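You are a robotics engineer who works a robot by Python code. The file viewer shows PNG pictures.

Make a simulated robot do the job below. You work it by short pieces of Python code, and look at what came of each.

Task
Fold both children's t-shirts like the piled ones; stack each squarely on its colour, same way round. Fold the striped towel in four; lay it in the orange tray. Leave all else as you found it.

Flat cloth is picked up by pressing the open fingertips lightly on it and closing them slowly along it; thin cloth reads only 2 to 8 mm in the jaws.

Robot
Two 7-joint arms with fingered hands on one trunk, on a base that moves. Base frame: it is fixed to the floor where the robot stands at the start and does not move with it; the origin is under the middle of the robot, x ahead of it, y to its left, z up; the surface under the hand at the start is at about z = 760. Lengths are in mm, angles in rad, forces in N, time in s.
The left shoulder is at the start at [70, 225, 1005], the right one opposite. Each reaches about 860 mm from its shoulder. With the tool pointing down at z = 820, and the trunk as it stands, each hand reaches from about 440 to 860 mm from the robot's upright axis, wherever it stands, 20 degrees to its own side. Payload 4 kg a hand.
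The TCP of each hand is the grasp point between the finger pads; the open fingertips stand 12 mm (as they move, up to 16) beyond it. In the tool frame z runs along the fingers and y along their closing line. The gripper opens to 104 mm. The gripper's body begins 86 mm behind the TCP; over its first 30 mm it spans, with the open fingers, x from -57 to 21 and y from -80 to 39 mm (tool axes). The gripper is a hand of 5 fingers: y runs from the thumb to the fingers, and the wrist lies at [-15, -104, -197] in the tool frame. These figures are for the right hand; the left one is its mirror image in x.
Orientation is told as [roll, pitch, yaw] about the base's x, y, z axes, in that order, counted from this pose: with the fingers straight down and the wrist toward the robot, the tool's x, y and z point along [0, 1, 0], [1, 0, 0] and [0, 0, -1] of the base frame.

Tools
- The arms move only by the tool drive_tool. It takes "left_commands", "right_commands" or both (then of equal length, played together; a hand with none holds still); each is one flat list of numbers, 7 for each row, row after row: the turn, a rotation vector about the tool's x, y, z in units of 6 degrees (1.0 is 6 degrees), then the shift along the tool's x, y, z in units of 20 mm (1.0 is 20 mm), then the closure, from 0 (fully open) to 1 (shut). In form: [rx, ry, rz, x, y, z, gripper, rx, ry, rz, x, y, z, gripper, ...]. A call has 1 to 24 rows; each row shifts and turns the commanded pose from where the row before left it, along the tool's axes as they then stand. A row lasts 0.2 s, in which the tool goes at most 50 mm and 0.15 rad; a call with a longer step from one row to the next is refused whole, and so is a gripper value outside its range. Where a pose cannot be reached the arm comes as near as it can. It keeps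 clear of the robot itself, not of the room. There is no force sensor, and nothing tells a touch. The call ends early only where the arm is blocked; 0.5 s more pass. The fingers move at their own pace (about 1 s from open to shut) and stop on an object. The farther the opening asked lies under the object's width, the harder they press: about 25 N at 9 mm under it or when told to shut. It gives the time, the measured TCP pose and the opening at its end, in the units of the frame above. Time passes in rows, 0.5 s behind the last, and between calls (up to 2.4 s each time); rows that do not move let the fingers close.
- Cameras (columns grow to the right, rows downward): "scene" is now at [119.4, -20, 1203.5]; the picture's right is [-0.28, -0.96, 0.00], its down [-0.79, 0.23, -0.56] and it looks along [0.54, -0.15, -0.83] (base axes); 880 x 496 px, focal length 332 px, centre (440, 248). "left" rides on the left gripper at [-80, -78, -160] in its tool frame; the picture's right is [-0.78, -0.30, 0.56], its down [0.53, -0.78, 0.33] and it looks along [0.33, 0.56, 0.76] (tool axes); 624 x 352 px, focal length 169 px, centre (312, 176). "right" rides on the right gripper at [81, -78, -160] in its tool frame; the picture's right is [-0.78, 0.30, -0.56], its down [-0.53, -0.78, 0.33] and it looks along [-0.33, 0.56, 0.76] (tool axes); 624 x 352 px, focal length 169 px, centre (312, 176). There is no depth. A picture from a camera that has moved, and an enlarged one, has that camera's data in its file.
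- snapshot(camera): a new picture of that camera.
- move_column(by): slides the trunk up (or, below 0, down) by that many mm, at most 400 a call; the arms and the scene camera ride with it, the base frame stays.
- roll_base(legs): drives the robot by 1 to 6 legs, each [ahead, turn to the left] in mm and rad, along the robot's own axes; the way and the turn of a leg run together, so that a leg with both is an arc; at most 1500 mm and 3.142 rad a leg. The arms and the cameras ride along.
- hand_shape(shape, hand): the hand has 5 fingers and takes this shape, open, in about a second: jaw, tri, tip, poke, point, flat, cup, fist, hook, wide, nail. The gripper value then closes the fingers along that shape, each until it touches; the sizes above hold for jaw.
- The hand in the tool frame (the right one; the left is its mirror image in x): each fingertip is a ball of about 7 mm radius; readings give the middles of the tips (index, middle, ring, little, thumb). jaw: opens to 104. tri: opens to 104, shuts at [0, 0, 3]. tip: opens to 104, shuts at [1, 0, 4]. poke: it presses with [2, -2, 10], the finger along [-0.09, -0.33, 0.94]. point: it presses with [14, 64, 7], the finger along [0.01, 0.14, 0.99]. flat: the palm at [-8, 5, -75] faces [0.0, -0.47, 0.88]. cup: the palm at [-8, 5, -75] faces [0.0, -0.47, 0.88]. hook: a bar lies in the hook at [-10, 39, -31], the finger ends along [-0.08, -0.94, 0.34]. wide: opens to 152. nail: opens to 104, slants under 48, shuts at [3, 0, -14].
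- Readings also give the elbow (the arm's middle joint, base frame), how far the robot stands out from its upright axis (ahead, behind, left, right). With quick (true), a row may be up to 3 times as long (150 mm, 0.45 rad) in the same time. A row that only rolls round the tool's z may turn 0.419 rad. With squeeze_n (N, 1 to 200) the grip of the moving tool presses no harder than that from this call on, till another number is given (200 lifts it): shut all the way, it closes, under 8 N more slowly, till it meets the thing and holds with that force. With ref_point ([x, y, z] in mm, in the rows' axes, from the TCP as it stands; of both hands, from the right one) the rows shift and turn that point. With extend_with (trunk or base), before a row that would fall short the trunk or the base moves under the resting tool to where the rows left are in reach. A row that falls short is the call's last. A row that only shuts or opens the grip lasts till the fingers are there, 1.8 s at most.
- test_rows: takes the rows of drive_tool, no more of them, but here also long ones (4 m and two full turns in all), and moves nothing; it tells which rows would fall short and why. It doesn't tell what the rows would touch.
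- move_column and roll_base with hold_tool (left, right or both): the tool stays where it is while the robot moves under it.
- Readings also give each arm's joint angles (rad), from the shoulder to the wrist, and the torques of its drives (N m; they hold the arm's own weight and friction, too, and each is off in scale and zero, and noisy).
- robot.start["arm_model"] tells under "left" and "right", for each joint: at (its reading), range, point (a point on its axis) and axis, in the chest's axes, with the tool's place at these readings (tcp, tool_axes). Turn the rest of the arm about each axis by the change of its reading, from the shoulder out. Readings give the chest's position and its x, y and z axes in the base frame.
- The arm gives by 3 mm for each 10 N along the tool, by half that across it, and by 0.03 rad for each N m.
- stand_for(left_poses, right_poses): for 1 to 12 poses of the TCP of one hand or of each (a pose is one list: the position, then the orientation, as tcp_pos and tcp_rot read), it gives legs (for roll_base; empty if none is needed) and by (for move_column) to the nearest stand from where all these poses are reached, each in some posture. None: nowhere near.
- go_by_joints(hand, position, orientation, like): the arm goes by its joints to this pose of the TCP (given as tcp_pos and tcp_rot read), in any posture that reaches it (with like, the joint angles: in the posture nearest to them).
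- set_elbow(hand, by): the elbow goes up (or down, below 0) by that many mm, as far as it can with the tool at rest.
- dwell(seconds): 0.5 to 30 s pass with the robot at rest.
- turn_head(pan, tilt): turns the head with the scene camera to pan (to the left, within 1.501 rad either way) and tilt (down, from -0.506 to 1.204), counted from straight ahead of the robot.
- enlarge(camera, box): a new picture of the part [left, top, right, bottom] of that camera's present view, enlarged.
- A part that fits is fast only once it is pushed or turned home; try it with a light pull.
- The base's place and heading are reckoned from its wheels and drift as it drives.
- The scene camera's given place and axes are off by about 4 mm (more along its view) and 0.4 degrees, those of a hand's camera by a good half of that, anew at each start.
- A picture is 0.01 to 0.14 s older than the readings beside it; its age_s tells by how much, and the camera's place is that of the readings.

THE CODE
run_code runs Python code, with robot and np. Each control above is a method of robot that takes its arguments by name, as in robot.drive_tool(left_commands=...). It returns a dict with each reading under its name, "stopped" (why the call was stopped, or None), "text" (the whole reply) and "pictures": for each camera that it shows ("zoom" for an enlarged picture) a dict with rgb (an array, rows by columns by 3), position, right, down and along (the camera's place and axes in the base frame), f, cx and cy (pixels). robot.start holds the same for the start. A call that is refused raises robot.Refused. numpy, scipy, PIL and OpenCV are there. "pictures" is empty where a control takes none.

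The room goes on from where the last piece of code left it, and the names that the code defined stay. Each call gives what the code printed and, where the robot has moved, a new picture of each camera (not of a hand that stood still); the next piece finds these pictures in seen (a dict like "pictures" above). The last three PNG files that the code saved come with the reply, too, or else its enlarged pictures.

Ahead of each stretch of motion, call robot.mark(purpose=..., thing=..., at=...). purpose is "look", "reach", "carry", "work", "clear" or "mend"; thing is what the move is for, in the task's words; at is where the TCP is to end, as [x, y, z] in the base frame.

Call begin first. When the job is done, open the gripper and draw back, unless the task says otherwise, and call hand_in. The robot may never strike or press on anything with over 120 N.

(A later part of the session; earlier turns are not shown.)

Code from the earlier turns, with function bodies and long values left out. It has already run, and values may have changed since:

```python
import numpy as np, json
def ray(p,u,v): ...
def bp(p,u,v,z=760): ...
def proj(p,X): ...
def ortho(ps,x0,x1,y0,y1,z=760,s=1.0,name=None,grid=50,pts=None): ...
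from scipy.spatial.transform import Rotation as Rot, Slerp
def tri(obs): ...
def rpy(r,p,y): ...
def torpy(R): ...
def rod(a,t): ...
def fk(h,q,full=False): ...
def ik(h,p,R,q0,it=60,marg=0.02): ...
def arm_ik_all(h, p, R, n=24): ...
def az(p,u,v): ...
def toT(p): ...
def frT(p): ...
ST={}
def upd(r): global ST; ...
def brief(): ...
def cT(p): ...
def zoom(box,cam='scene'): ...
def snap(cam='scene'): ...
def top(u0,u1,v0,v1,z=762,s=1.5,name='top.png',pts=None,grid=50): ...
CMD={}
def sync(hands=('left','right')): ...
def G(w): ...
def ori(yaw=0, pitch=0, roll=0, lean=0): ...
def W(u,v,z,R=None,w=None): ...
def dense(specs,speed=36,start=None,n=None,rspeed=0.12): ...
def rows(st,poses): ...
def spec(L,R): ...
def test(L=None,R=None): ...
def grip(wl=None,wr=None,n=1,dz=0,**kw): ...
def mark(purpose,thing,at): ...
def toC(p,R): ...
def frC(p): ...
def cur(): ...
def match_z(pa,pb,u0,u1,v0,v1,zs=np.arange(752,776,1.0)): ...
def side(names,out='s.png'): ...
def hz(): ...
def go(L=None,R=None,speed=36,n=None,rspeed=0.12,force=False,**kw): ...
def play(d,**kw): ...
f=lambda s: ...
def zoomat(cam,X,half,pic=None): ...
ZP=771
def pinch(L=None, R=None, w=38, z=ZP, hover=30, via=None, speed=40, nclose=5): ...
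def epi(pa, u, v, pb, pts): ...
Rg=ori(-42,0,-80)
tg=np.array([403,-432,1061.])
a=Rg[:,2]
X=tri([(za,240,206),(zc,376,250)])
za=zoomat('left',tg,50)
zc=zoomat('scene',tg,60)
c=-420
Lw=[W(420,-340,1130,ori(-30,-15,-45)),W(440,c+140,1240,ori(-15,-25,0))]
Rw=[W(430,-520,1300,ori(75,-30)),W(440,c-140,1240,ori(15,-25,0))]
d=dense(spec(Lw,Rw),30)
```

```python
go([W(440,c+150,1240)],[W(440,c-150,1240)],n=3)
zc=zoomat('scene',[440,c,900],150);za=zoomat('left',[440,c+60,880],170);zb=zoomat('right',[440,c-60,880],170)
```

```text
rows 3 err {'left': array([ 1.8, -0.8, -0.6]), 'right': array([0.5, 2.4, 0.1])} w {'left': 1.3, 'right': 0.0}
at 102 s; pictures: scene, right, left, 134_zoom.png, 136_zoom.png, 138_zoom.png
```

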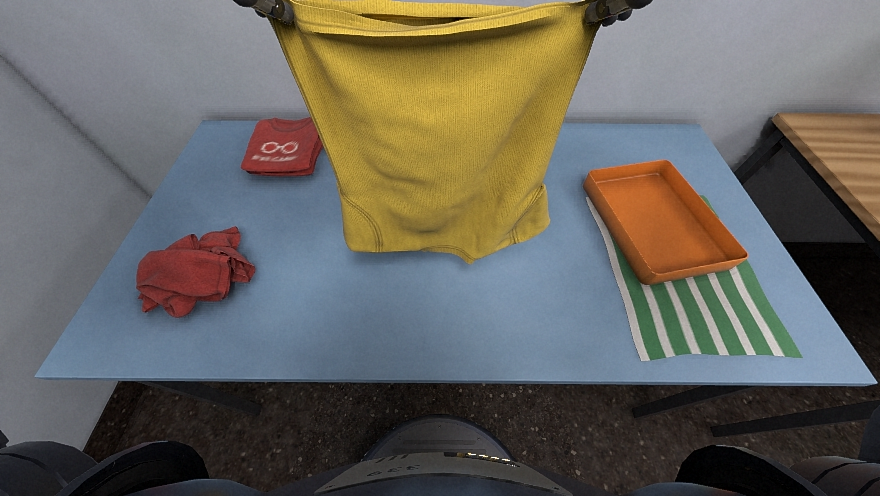

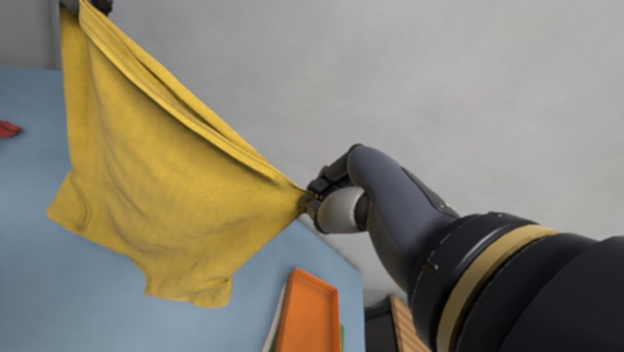

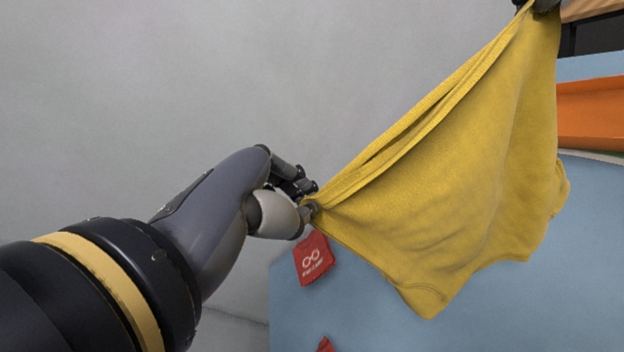

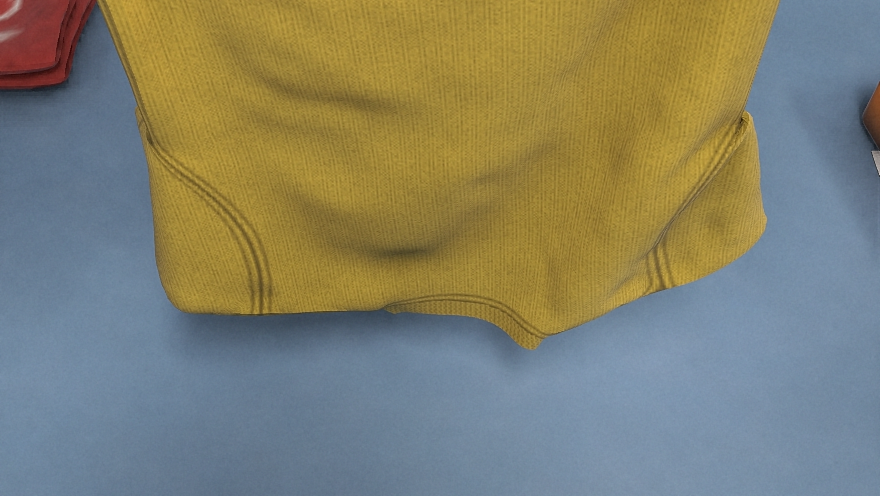

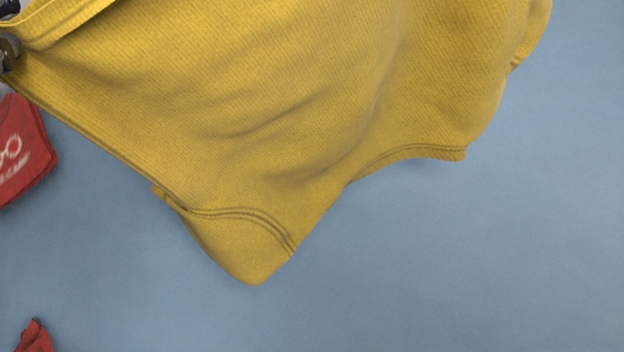

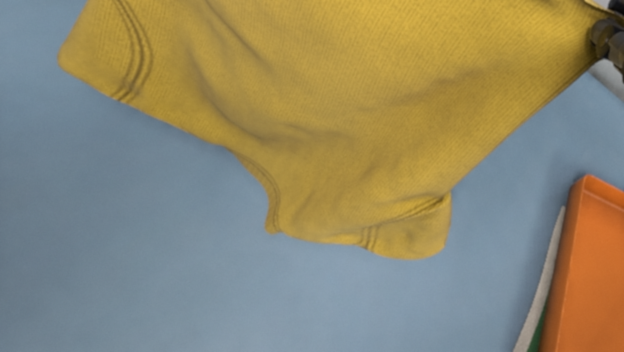

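```python
for yaw,pit,u0 in ((45,0,235),(60,0,235),(60,-15,235),(75,-15,235),(40,10,235)):
    f=lambda s:[W(u0,c+s*150,1215,ori(-s*yaw,pit)),W(u0+25,c+s*150,1175),W(450,c+s*150,990,ori(-s*25,0)),W(665,c+s*150,785,ori(0,0))]
    print(yaw,pit,test(f(1),f(-1))['text'][:0])
```

```text
every row is in reach
left fingertips at the last pose, as now bent (base frame): [[709.0, -172.0, 779.0], [706.0, -152.0, 778.0], [696.0, -139.0, 782.0], [696.0, -123.0, 795.0], [699.0, -165.0, 784.0]]
right fingertips at the last pose, as now bent (base frame): [[757.0, -456.0, 780.0], [744.0, -471.0, 785.0], [750.0, -487.0, 784.0], [753.0, -502.0, 797.0], [746.0, -455.0, 786.0]]
45 0 
every row is in reach
left fingertips at the last pose, as now bent (base frame): [[709.0, -172.0, 779.0], [706.0, -152.0, 778.0], [696.0, -139.0, 782.0], [696.0, -123.0, 795.0], [699.0, -165.0, 784.0]]
right fingertips at the last pose, as now bent (base frame): [[757.0, -456.0, 780.0], [744.0, -471.0, 785.0], [750.0, -487.0, 784.0], [753.0, -502.0, 797.0], [746.0, -455.0, 786.0]]
60 0 
every row is in reach
left fingertips at the last pose, as now bent (base frame): [[709.0, -172.0, 779.0], [706.0, -152.0, 778.0], [696.0, -139.0, 782.0], [696.0, -123.0, 795.0], [699.0, -165.0, 784.0]]
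right fingertips at the last pose, as now bent (base frame): [[757.0, -456.0, 780.0], [744.0, -471.0, 785.0], [750.0, -487.0, 784.0], [753.0, -502.0, 797.0], [746.0, -455.0, 786.0]]
60 -15 
every row is in reach
left fingertips at the last pose, as now bent (base frame): [[709.0, -172.0, 779.0], [706.0, -152.0, 778.0], [695.0, -139.0, 782.0], [696.0, -123.0, 795.0], [698.0, -165.0, 784.0]]
right fingertips at the last pose, as now bent (base frame): [[757.0, -456.0, 780.0], [744.0, -471.0, 785.0], [749.0, -487.0, 784.0], [753.0, -502.0, 797.0], [746.0, -455.0, 786.0]]
75 -15 
every row is in reach
left fingertips at the last pose, as now bent (base frame): [[709.0, -172.0, 779.0], [706.0, -152.0, 778.0], [696.0, -139.0, 782.0], [696.0, -123.0, 795.0], [699.0, -165.0, 784.0]]
right fingertips at the last pose, as now bent (base frame): [[757.0, -456.0, 780.0], [744.0, -471.0, 785.0], [750.0, -487.0, 784.0], [753.0, -502.0, 797.0], [746.0, -455.0, 786.0]]
40 10
at 102 s; pictures: scene
```

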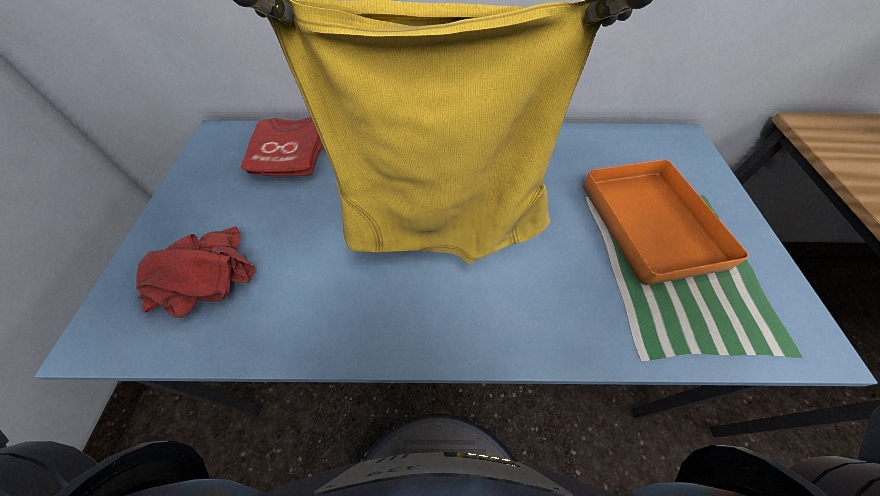

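```python
print(tri([(zc,532,348),(za,464,160),(zb,270,234)]))
f=lambda s:[W(260,c+s*147,1235,ori(-s*40,-5)),W(205,c+s*147,1205,ori(-s*45,0)),W(225,c+s*147,1160,ori(-s*48,0)),W(450,c+s*148,975,ori(-s*22,0)),W(655,c+s*149,790,ori(0,0))]
mark("mend","yellow t-shirt",[660,c+149,780])
go(f(1)[:2],f(-1)[:2],speed=30)
go(f(1)[2:],f(-1)[2:],speed=30)
p,zz=top(180,740,-720,-120,s=1.4)
```

```text
(array([ 410.9, -477.5,  833.1]), array([1.1, 1.1, 1.3]))
rows 10 err {'left': array([ 1.4, -0.2,  0.2]), 'right': array([0.5, 0.8, 0.8])} w {'left': 1.3, 'right': 0.0}
Traceback (most recent call last):
  File "code40", line 6, in <module>
    go(f(1)[2:],f(-1)[2:],speed=30)
    ~~^^^^^^^^^^^^^^^^^^^^^^^^^^^^^
  File "code22", line 7, in go
    raise RuntimeError('not moved: '+t.split('fingertips')[0])
RuntimeError: not moved: left hand would fall short: row 2, 3, 4, 5 (row 2: joint 4 at its end (1 is at the shoulder); short by 11.0 mm and 0.017 rad; another posture of the arm reaches the last pose; with extend_with the robot looks for a place from which the rows are in reach)
right hand would fall short: row 2, 3, 4, 5 (row 2: joint 4 at its end (1 is at the shoulder); short by 14.0 mm and 0.017 rad; another posture of the arm reaches the last pose; with extend_with the robot looks for a place from which the rows are in reach)
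left
at 105 s; pictures: scene, right, left
```

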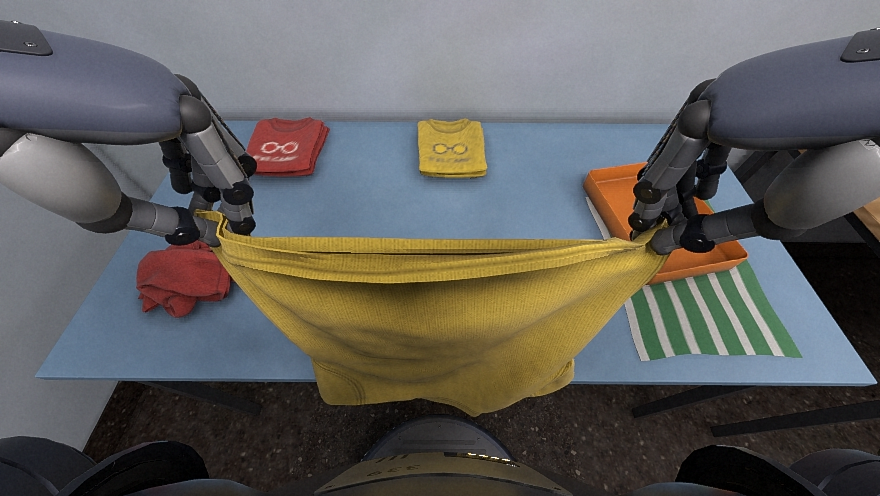

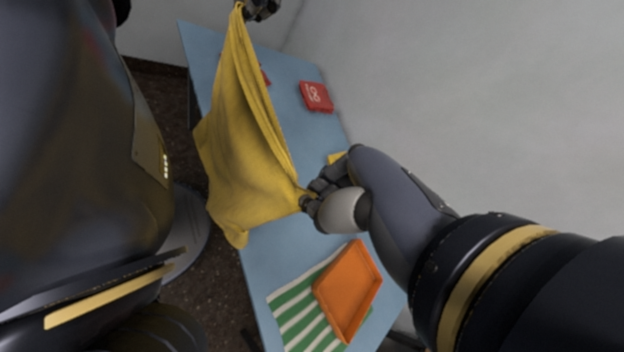

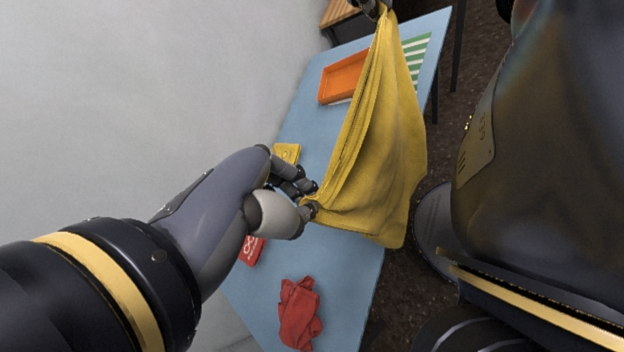

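```python
f=lambda s:[W(265,c+s*147,1148,ori(-s*55,0)),W(345,c+s*147,1068,ori(-s*50,0)),W(480,c+s*148,945,ori(-s*28,0)),W(658,c+s*149,788,ori(0,0))]
go(f(1),f(-1),speed=30)
p,zz=top(180,740,-720,-120,s=1.4)
```

```text
rows 22 err {'left': array([-0.9,  1. , -2.1]), 'right': array([-0.7,  1.7, -0.1])} w {'left': 1.3, 'right': 0.0}
at 114 s; pictures: scene, right, left, top.png
```

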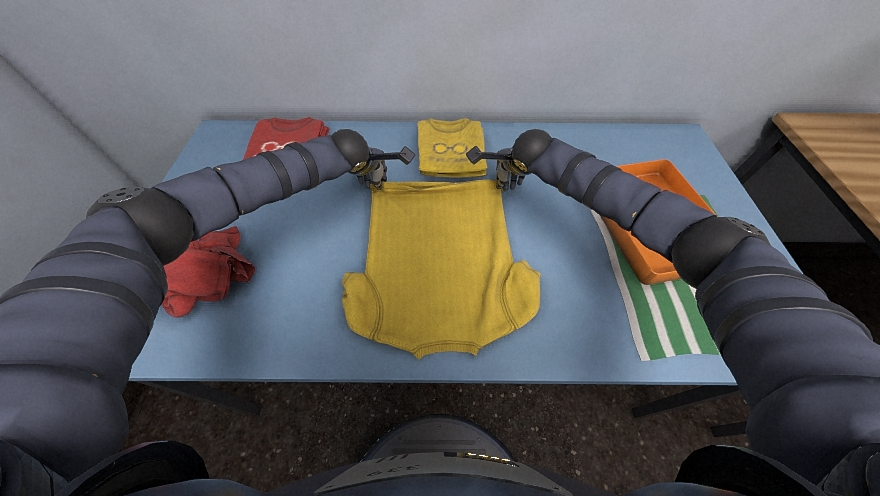

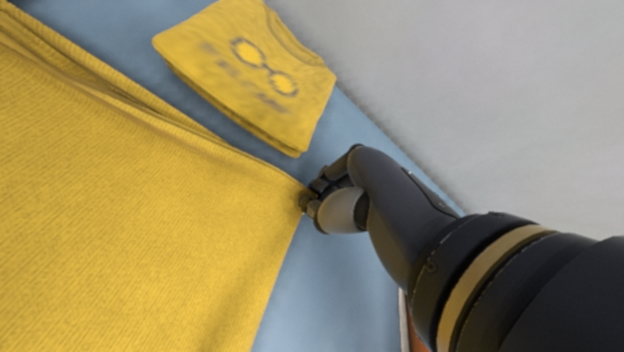

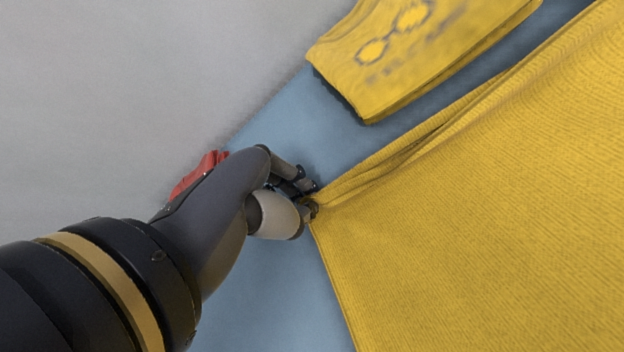

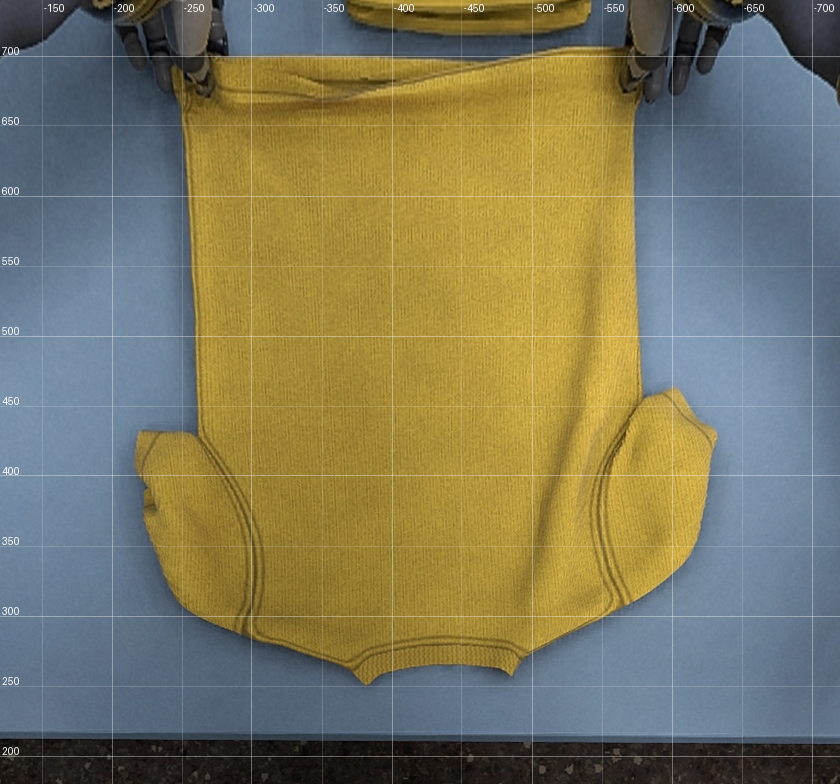

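```python
mark("clear","yellow t-shirt",[520,-250,880])
go([W(663,c+149,776)],[W(662,c-149,778)],n=2)
go(L=[W(666,c+150,779,w=30),W(668,c+152,805,w=40),W(560,-235,890,ori(-45))],speed=30)
p,zz=top(180,740,-720,-120,s=1.5)
```

```text
rows 2 err {'left': array([-1. ,  0.5, -1.9]), 'right': array([-0.7,  2. , -0.2])} w {'left': 1.3, 'right': 0.0}
rows 9 err {'left': array([ 0.2,  1.2, -1.1])} w {'left': 40.7}
at 118 s; pictures: scene, right, left, top.png
```

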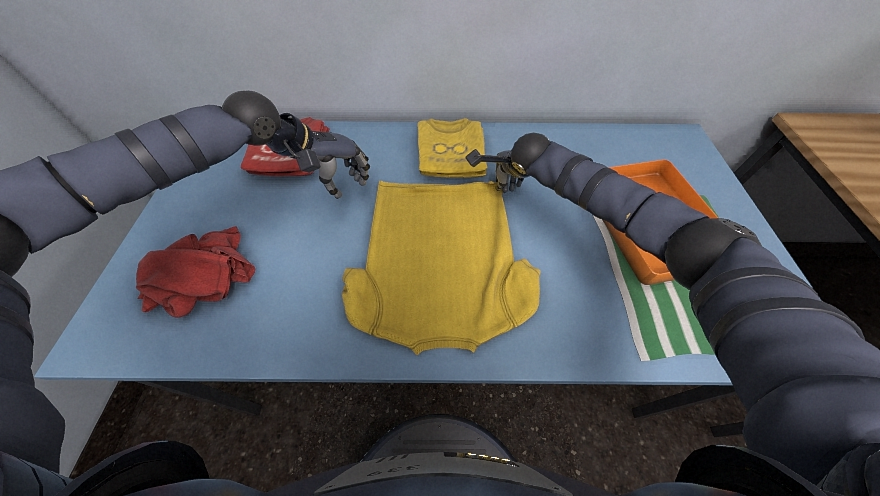

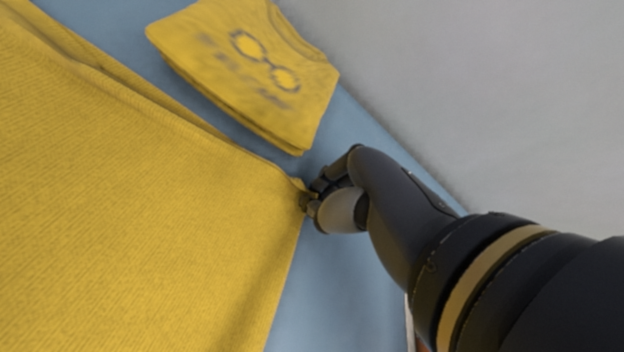

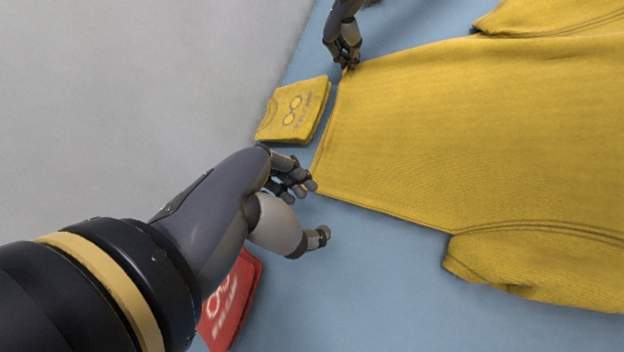

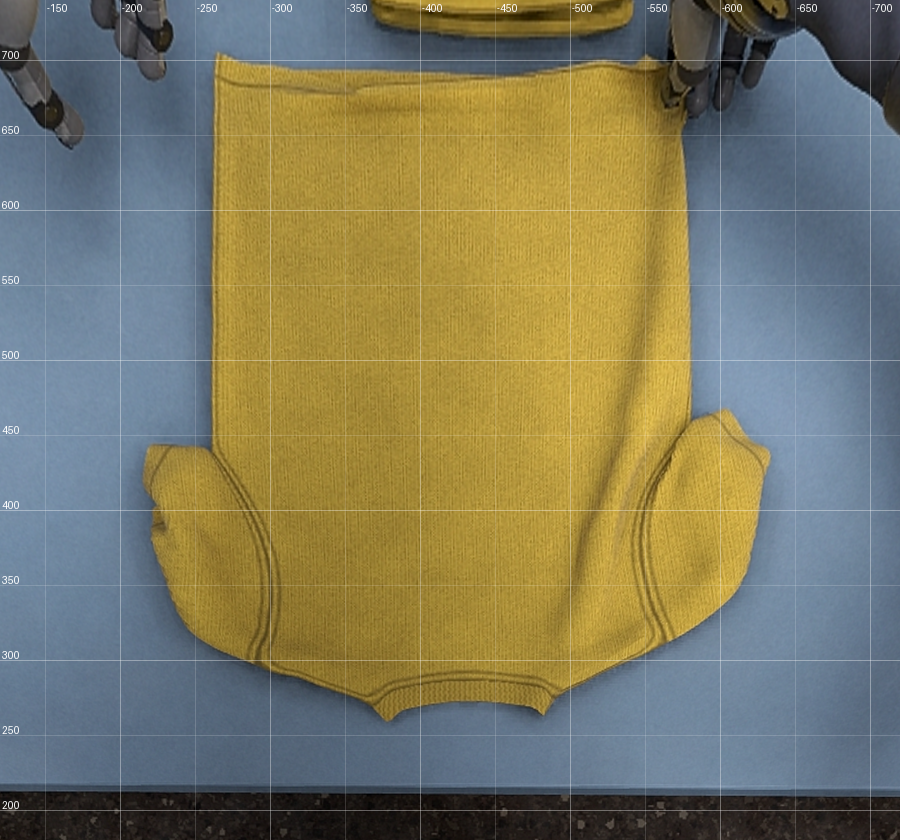

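```python
mark("reach","yellow t-shirt",[345,-590,771])
pinch(L=(345,-590,ori(-90)),via={'left':[W(420,-480,860,ori(-75))]})
hz()
```

```text
rows 20 err {'left': array([-0.8,  0.8,  0.7])} w {'left': 9.3}
at 124 s; pictures: scene, left, hz.png
```

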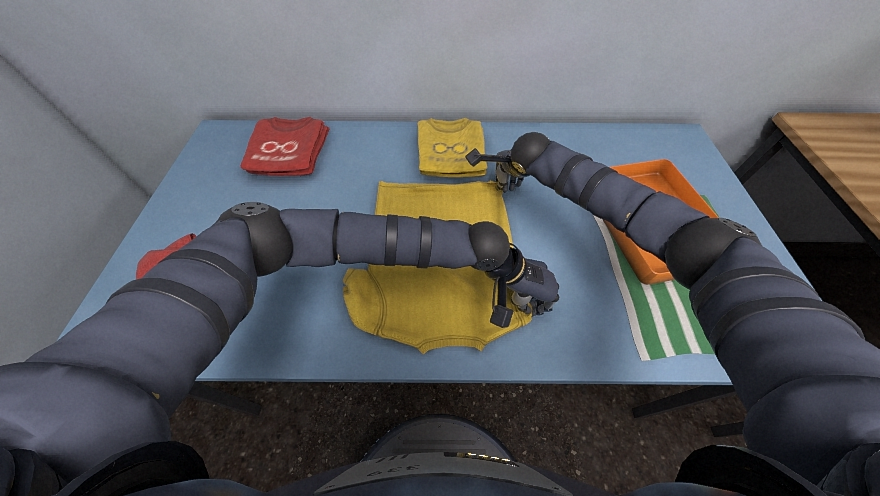

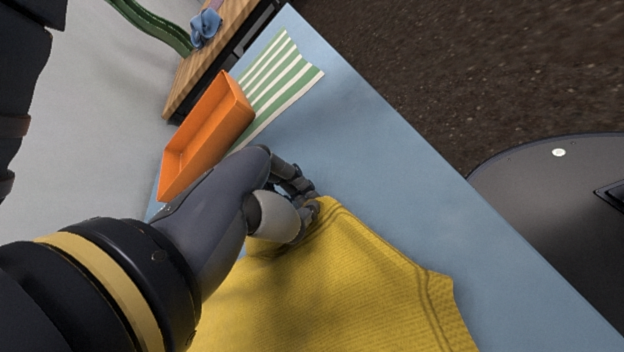

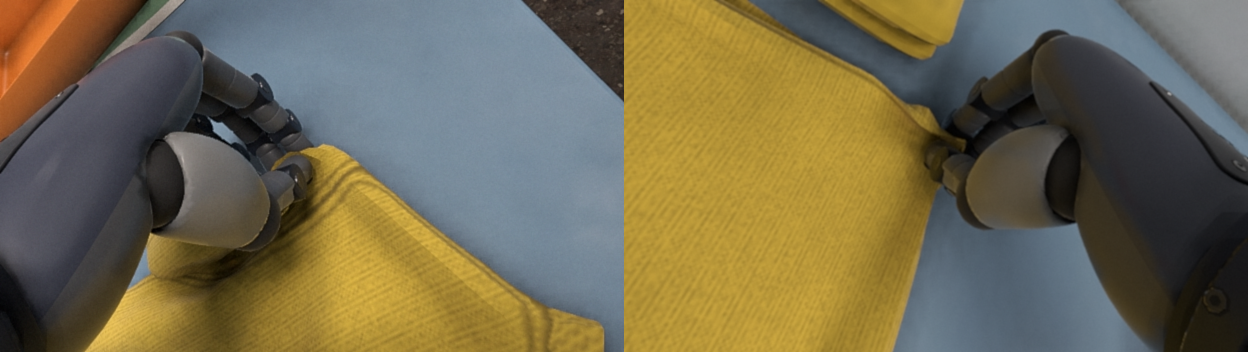

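```python
def arc(p0,p1,h,R0_,R1_,ks=(0.25,0.5,0.75,1.0)):
    p0=np.array(p0,float);p1=np.array(p1,float);sl=Slerp([0,1],Rot.from_matrix([R0_,R1_]));o=[]
    for k in ks:
        s=(1-np.cos(np.pi*k))/2
        p=p0*(1-s)+p1*s;p[2]+=h*np.sin(np.pi*k)
        o.append(W(*p,sl(k).as_matrix()))
    return o
Lw=arc(CMD['left']['p'],[345,-474,786],48,CMD['left']['R'],ori(-90,-25))
Rw=arc(CMD['right']['p'],[664,-464,784],38,CMD['right']['R'],ori(0,0,-25))
mark("work","yellow t-shirt",[345,-474,786])
go(Lw,Rw,speed=20)
p,zz=top(200,740,-660,-200,s=1.5,z=766)
```

```text
rows 10 err {'left': array([-1.2,  0.2, -0.5]), 'right': array([-0.5,  1.1, -0.5])} w {'left': 0.4, 'right': 0.0}
at 128 s; pictures: scene, right, left, top.png
```

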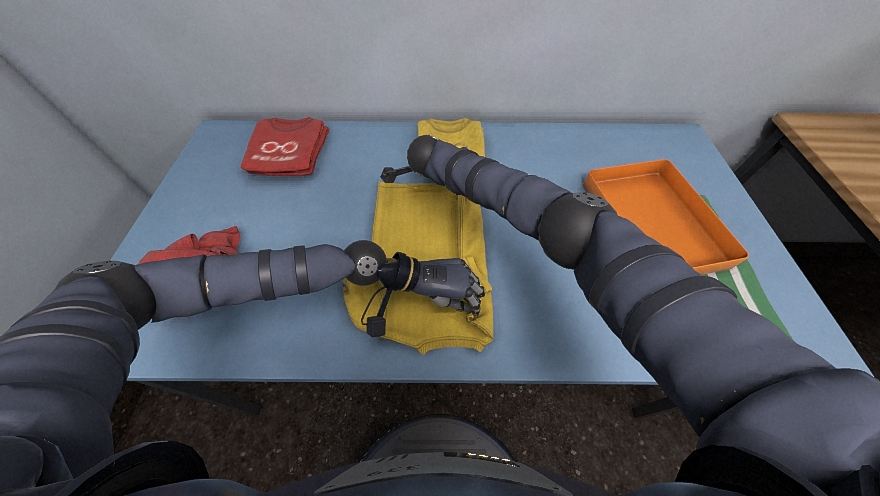

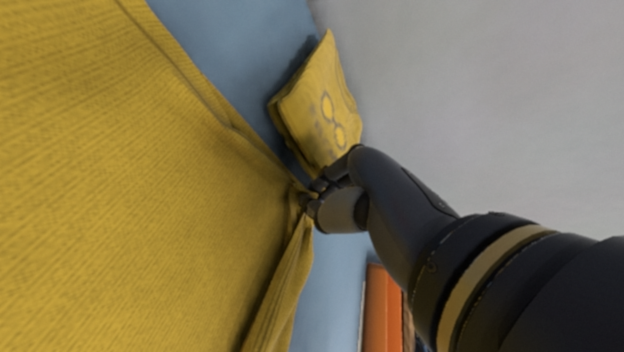

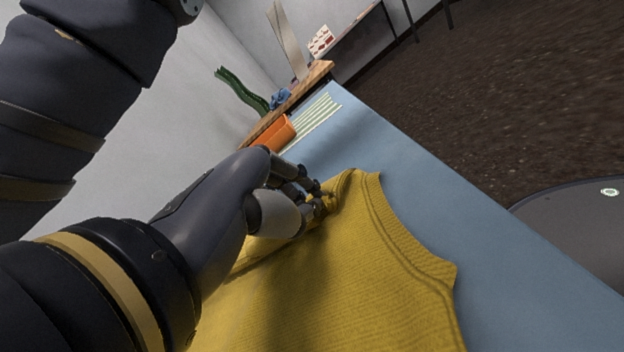

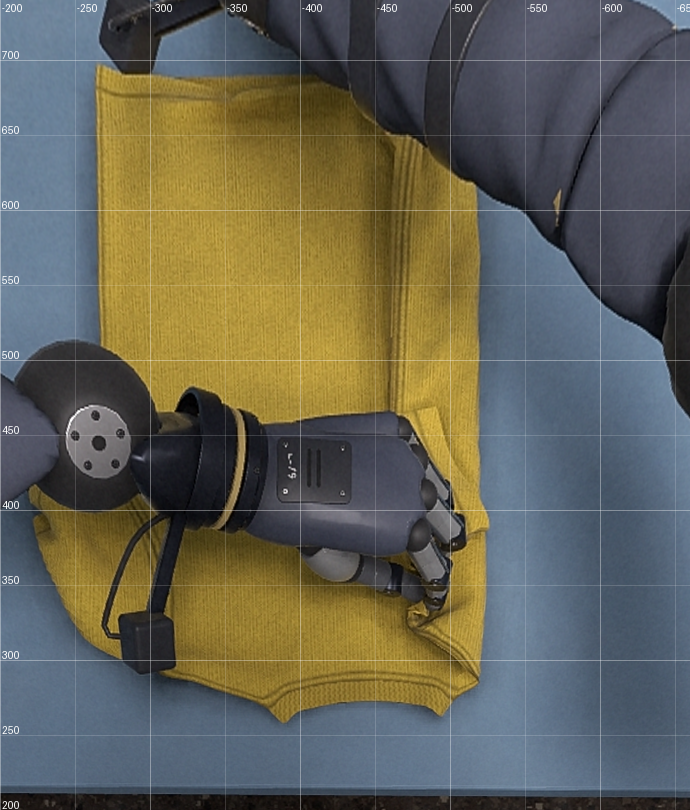

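```python
mark("clear","yellow t-shirt",[380,-200,880])
Lw=[W(345,-470,790,w=25),W(345,-455,825,ori(-90,-15),38),W(370,-170,880,ori(-90,0))]
Rw=[W(664,-461,788,w=25),W(660,-458,825,ori(0,0,-10),38),W(640,-560,930,ori(20))]
go(Lw,Rw,speed=38)
p,zz=top(200,740,-660,-200,s=1.6,z=766)
```

```text
rows 13 err {'left': array([-0.4,  1. , -0.1]), 'right': array([ 0.1,  1.9, -0.1])} w {'left': 36.1, 'right': 34.4}
at 131 s; pictures: scene, right, left, top.png
```

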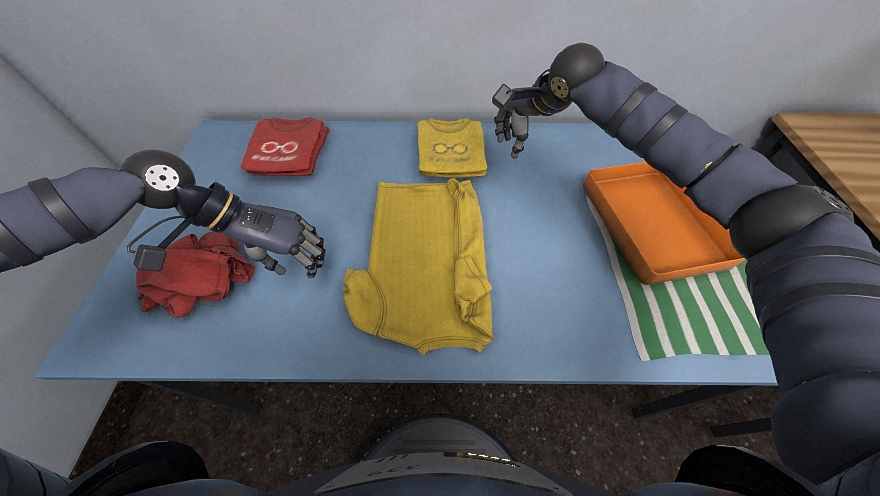

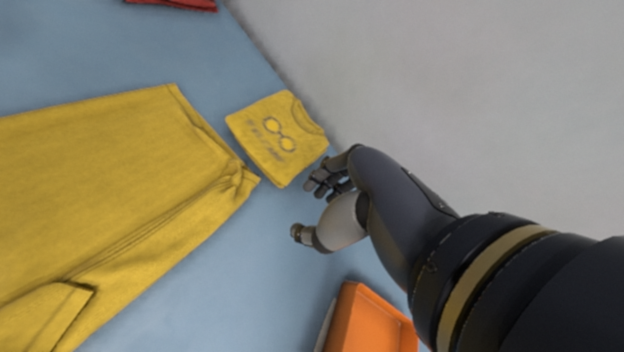

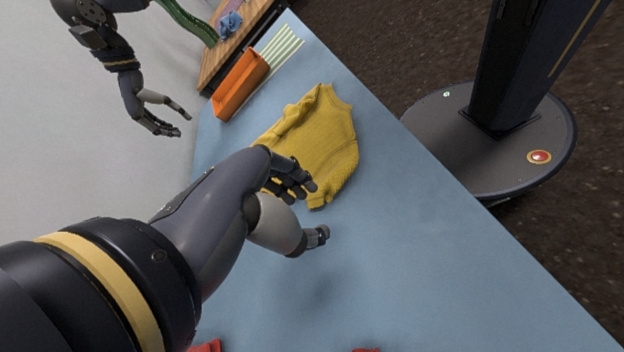

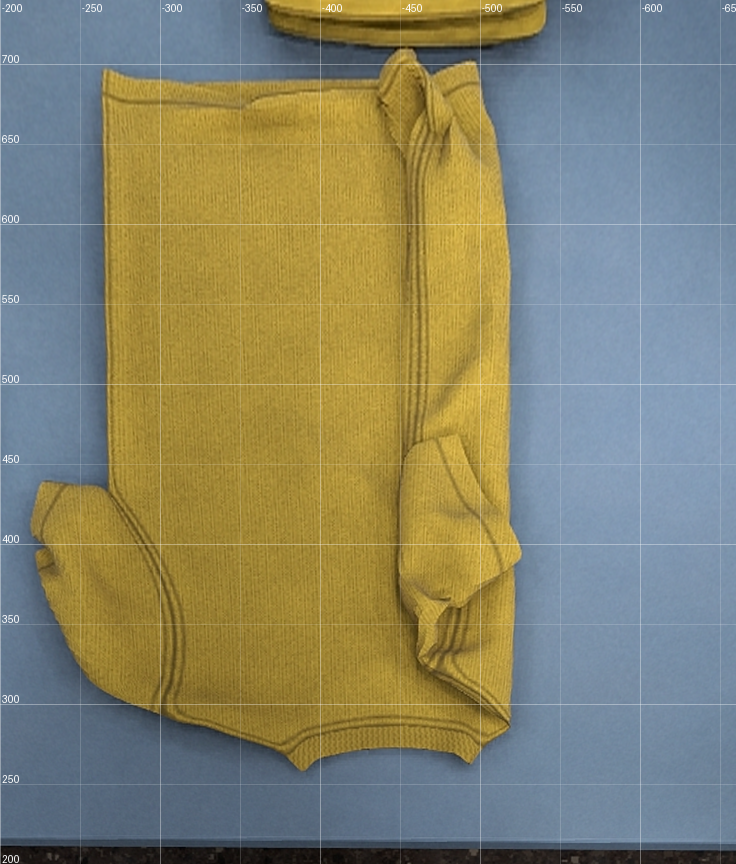

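```python
zc=zoomat('scene',[380,-470,775],75);zb=zoomat('right',[665,-470,770],55);za=zoomat('scene',[380,-260,770],75)
```

```text
at 131 s; pictures: 178_zoom.png, 180_zoom.png, 182_zoom.png
```

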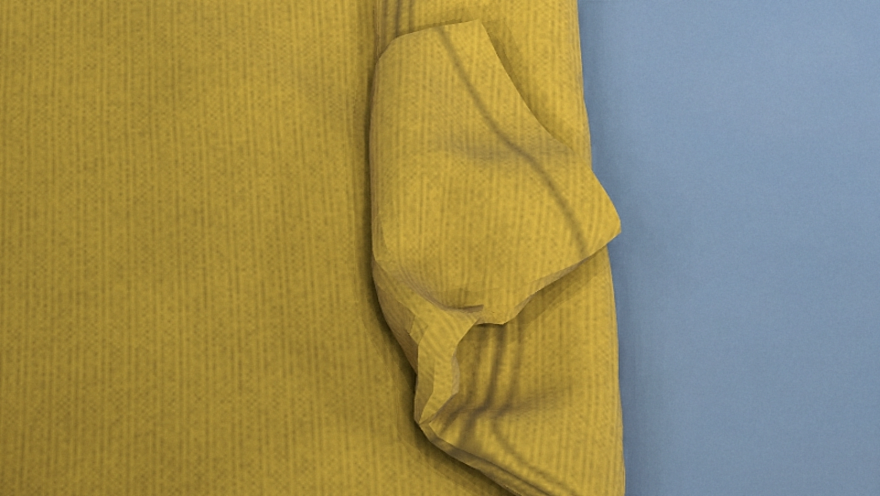

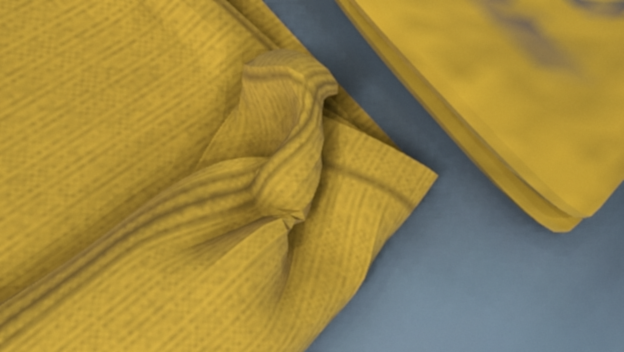

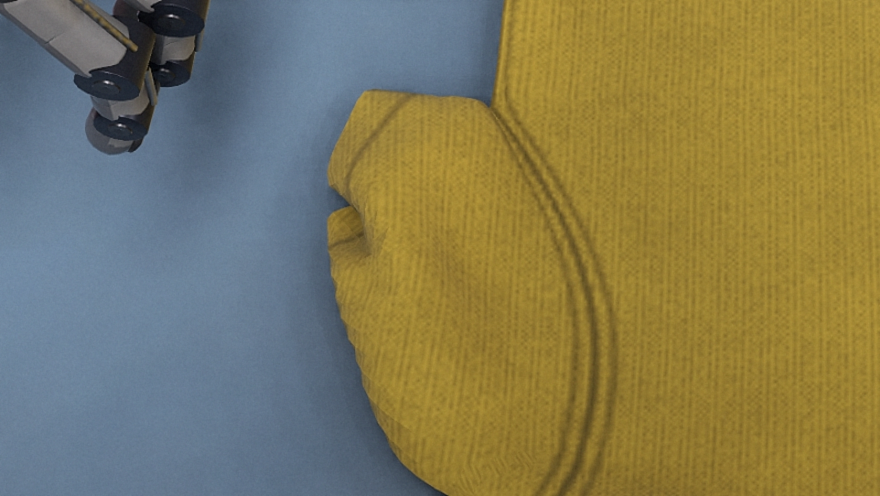

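```python
za=zoomat('left',[390,-490,775],60);zb=zoomat('right',[410,-490,775],70)
```

```text
at 131 s; pictures: 184_zoom.png, 186_zoom.png
```

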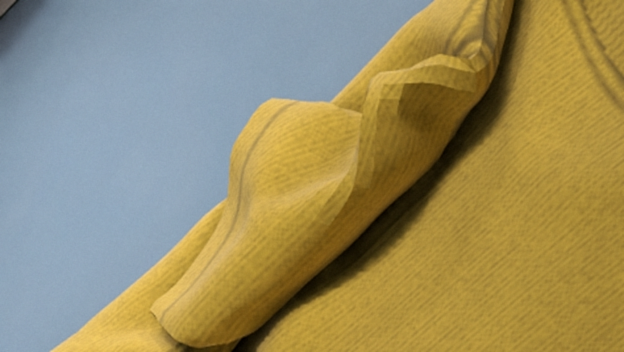

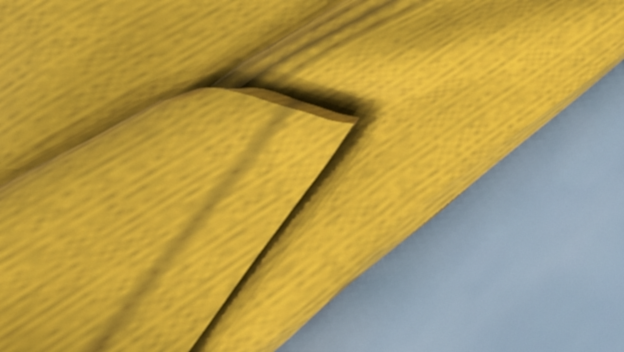

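```python
print('underarm tip',tri([(zc,480,20),(zb,357,120),(za,150,310)]))
print('tip',tri([(zc,620,232),(za,270,98)]))
print('hemline at top seam',tri([(zc,585,255),(za,297,101)]))
print('crest',tri([(zc,420,312),(za,378,73)]))
print('hemline mid',epi(za,243,175,zc,[(440,28),(480,110),(530,160),(570,215),(585,255)]))
print(ST['left_fingertips'])
```

```text
underarm tip (array([ 460.7, -482.9,  782.5]), array([2.9, 1.5, 2.3]))
tip (array([ 385.2, -522.6,  786.5]), array([4., 4.]))
hemline at top seam (array([ 377.4, -511.6,  785.6]), array([3.4, 3.4]))
crest (array([ 345.6, -460.1,  807.2]), array([0.3, 0.3]))
hemline mid (array([ 406.6, -492.1,  792.3]), np.float64(0.0), array([516.20689655, 146.20689655]))
[[-5.4, 25.6, 3.7], [10.6, 25.9, 3.6], [26.6, 26.1, 0.6], [42.9, 28.3, -12.0], [0.1, -27.1, 2.9]]
at 131 s; pictures: none, as the robot has not moved
```

```python
def pinch(L=None,R=None,w=38,z=ZP,hover=30,via=None,speed=40,nclose=5,sq=12):
    s={}
    for h,a in (('left',L),('right',R)):
        if a is None: continue
        zz_=a[3] if len(a)>3 else z
        s[h]=list((via or {}).get(h,[]))+[W(a[0],a[1],zz_+hover,a[2],w),W(a[0],a[1],zz_+5)]
    d=dense(s,speed)
    for h in d:
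        x=dict(d[h][-1]);x['p']=x['p']-[0,0,5];d[h].append(x);d[h].append(dict(x))
        g0=x['g']
        for i in range(nclose):
            y=dict(x);y['g']=g0+(1-g0)*(i+1)/nclose;d[h].append(y)
    N=len(next(iter(d.values())));idx=np.unique(np.round(np.linspace(0,N-1,min(N,24))).astype(int))
    t=robot.test_rows(**{h+'_commands':rows(CMD[h],[d[h][i] for i in idx]) for h in d})['text']
    if 'every row is in reach' not in t: raise RuntimeError('not moved: '+t.split('fingertips')[0])
    return play(d,squeeze_n=sq)
mark("reach","yellow t-shirt",[392,-499,785])
pinch(L=(392,-499,ori(-68),785),hover=42,via={'left':[W(385,-420,850,ori(-72))]})
print(ST['left_fingertips'])
mark("work","yellow t-shirt",[385,-398,790])
go(L=[W(392,-490,815),W(390,-455,838,ori(-80,-8))],speed=22)
zc=zoomat('scene',[380,-460,790],85);za=zoomat('left',CMD['left']['p']-[0,0,15],60)
```

```text
rows 18 err {'left': array([-0.3,  0.3,  0.1])} w {'left': 8.6}
[[-6.0, 10.9, 3.6], [10.9, 10.6, 4.0], [27.3, 8.3, 0.9], [43.5, 9.4, -11.9], [-0.6, -4.5, 0.2]]
rows 5 err {'left': array([-0.1,  0.6,  0.1])} w {'left': 8.0}
at 138 s; pictures: scene, left, 192_zoom.png, 194_zoom.png
```

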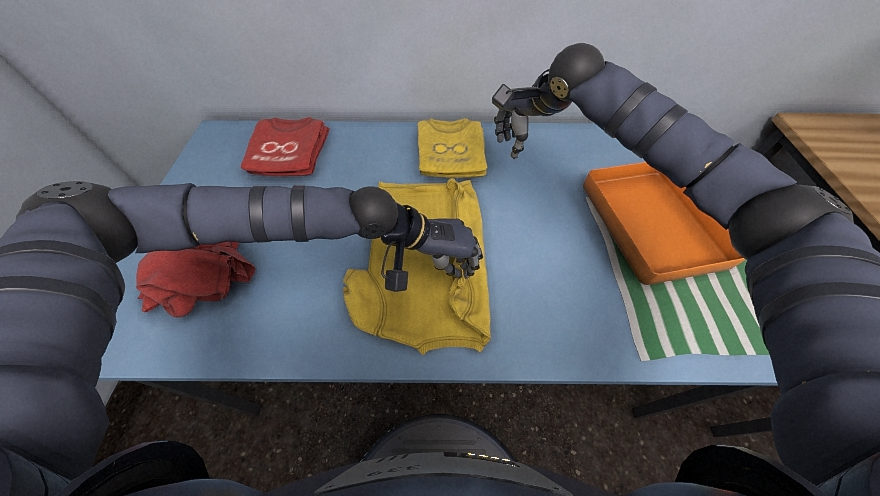

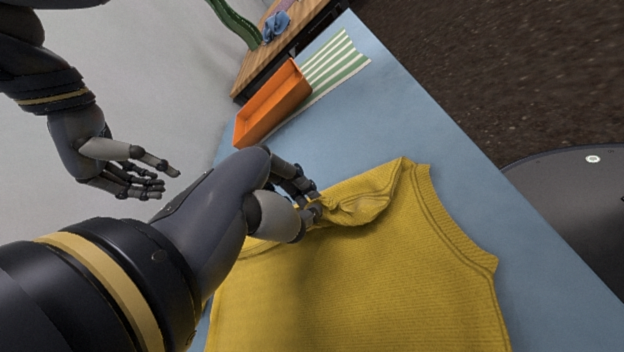

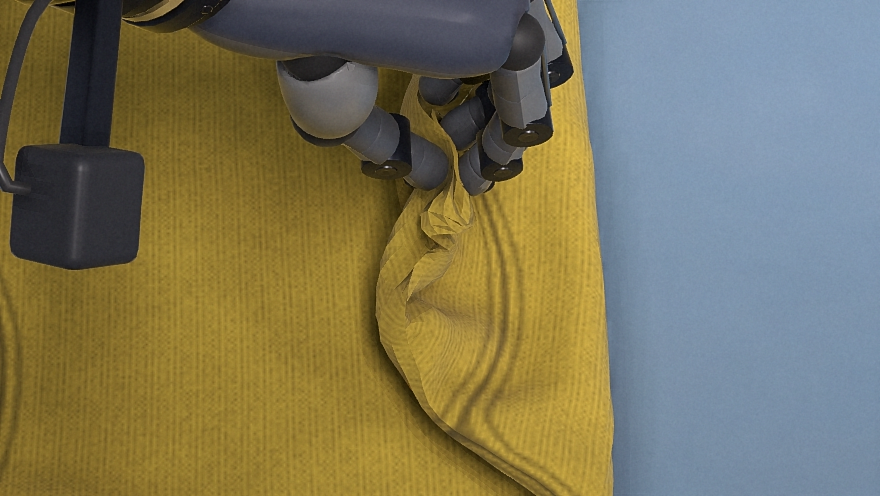

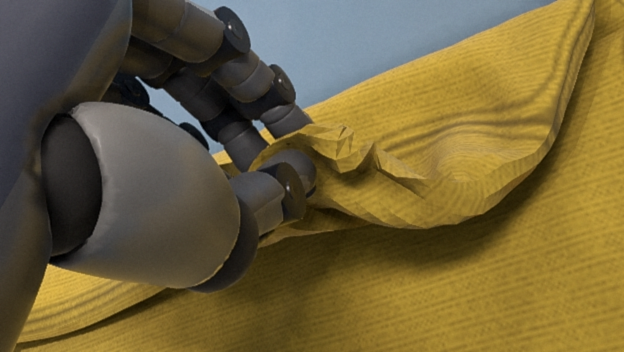

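```python
go(L=[W(388,-420,822,ori(-86,-18)),W(386,-398,792,ori(-90,-28))],speed=20)
mark("clear","yellow t-shirt",[420,-200,880])
go(L=[W(386,-394,794,w=28),W(390,-375,825,ori(-90,-15),38),W(500,-190,885,ori(-80,0))],speed=36)
p,zz=top(200,740,-660,-200,s=1.6,z=768)
zc=zoomat('scene',[380,-440,780],85)
```

```text
rows 5 err {'left': array([-0.5,  0.7, -0.5])} w {'left': 7.8}
rows 10 err {'left': array([-0.1,  1.3, -0.3])} w {'left': 36.9}
at 142 s; pictures: scene, left, top.png
```

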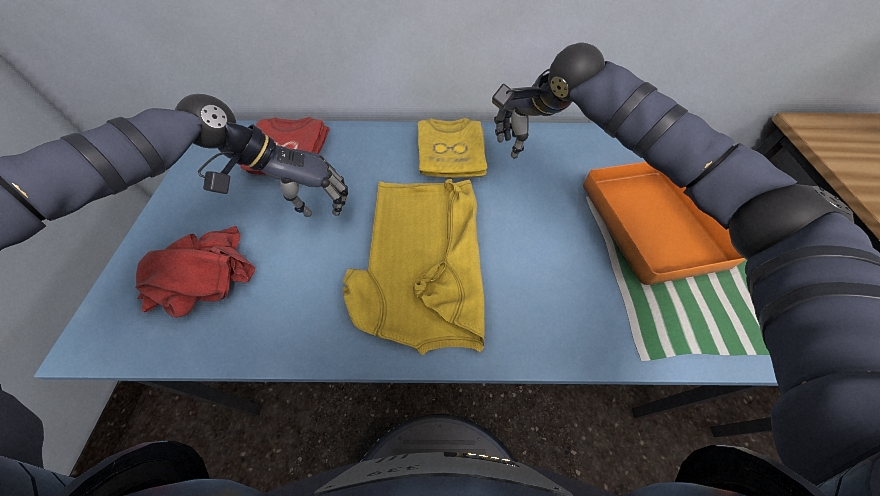

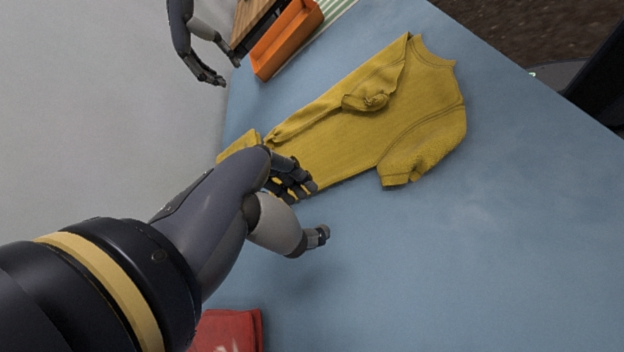

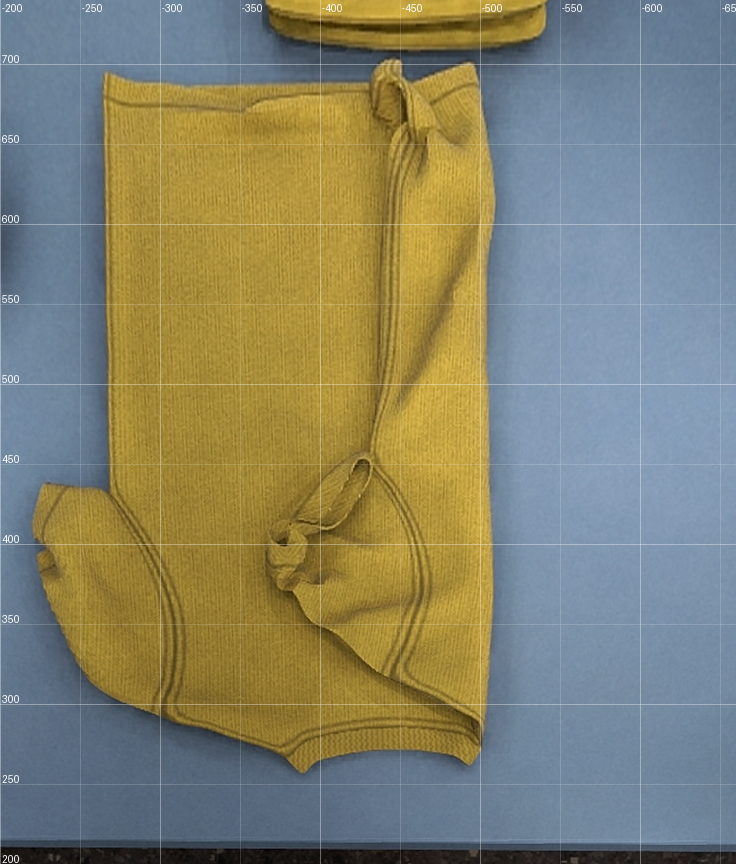

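```python
zc=zoomat('scene',[400,-410,780],60);za=zoomat('left',[400,-400,780],50);zb=zoomat('right',[660,-460,770],55)
```

```text
at 142 s; pictures: 206_zoom.png, 208_zoom.png, 210_zoom.png
```

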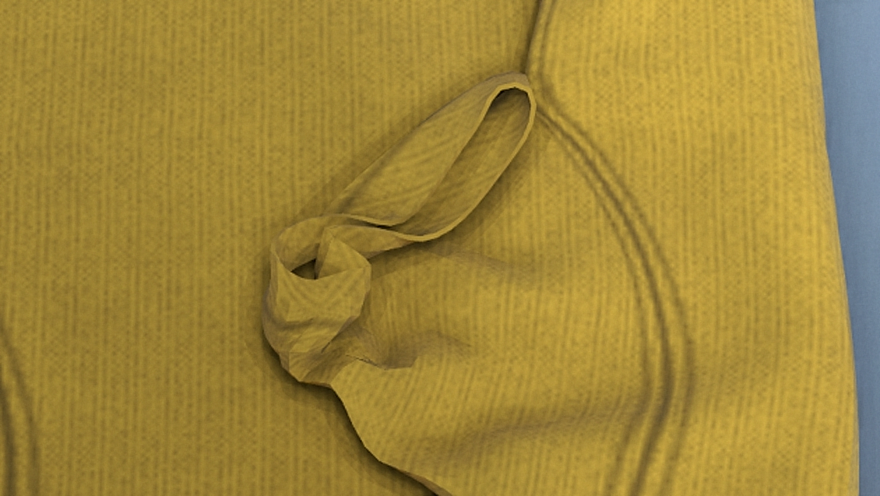

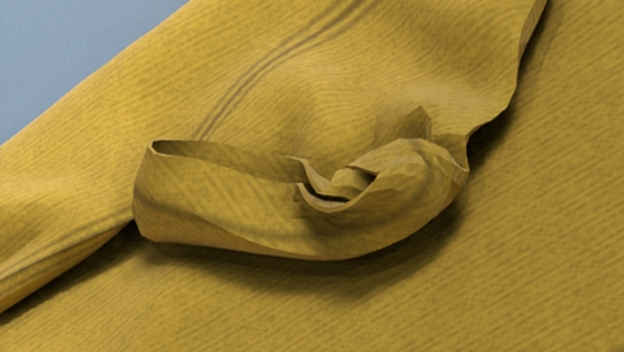

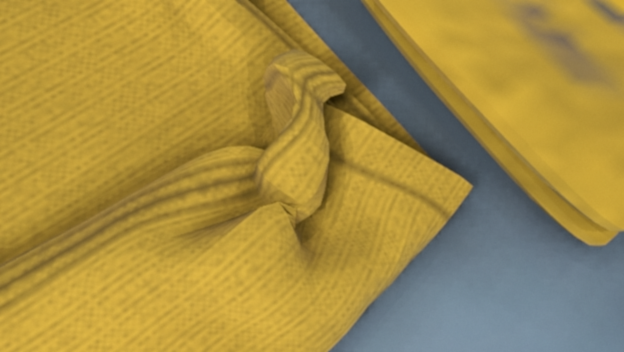

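```python
mark("reach","yellow t-shirt",[360,-250,771])
upd(robot.roll_base(legs=[[80,0]]));sync();brief()
p,zz=top(200,740,-600,-180,s=1.7,z=768)
```

```text
left T [ 580.2 -189.2  885.3] rpyT [-0.002  0.    -1.396] w 36.9 elbowT [ 312.   66. 1134.] q [1.365, 0.972, -1.56, 1.538, 2.009, -1.011, -1.023]
right T [ 720.6 -558.1  930.7] rpyT [-0.004  0.004  0.351] w 34.4 elbowT [ 390. -801. 1086.] q [1.232, 0.546, -1.162, 1.374, 0.983, -1.136, 0.428]
t 143.4 base [109.8, -408.0, 0.154] chest [104.5, -409.4, 1175.3] head [0.002, 0.977]
at 143 s; pictures: scene, right, left, top.png
```

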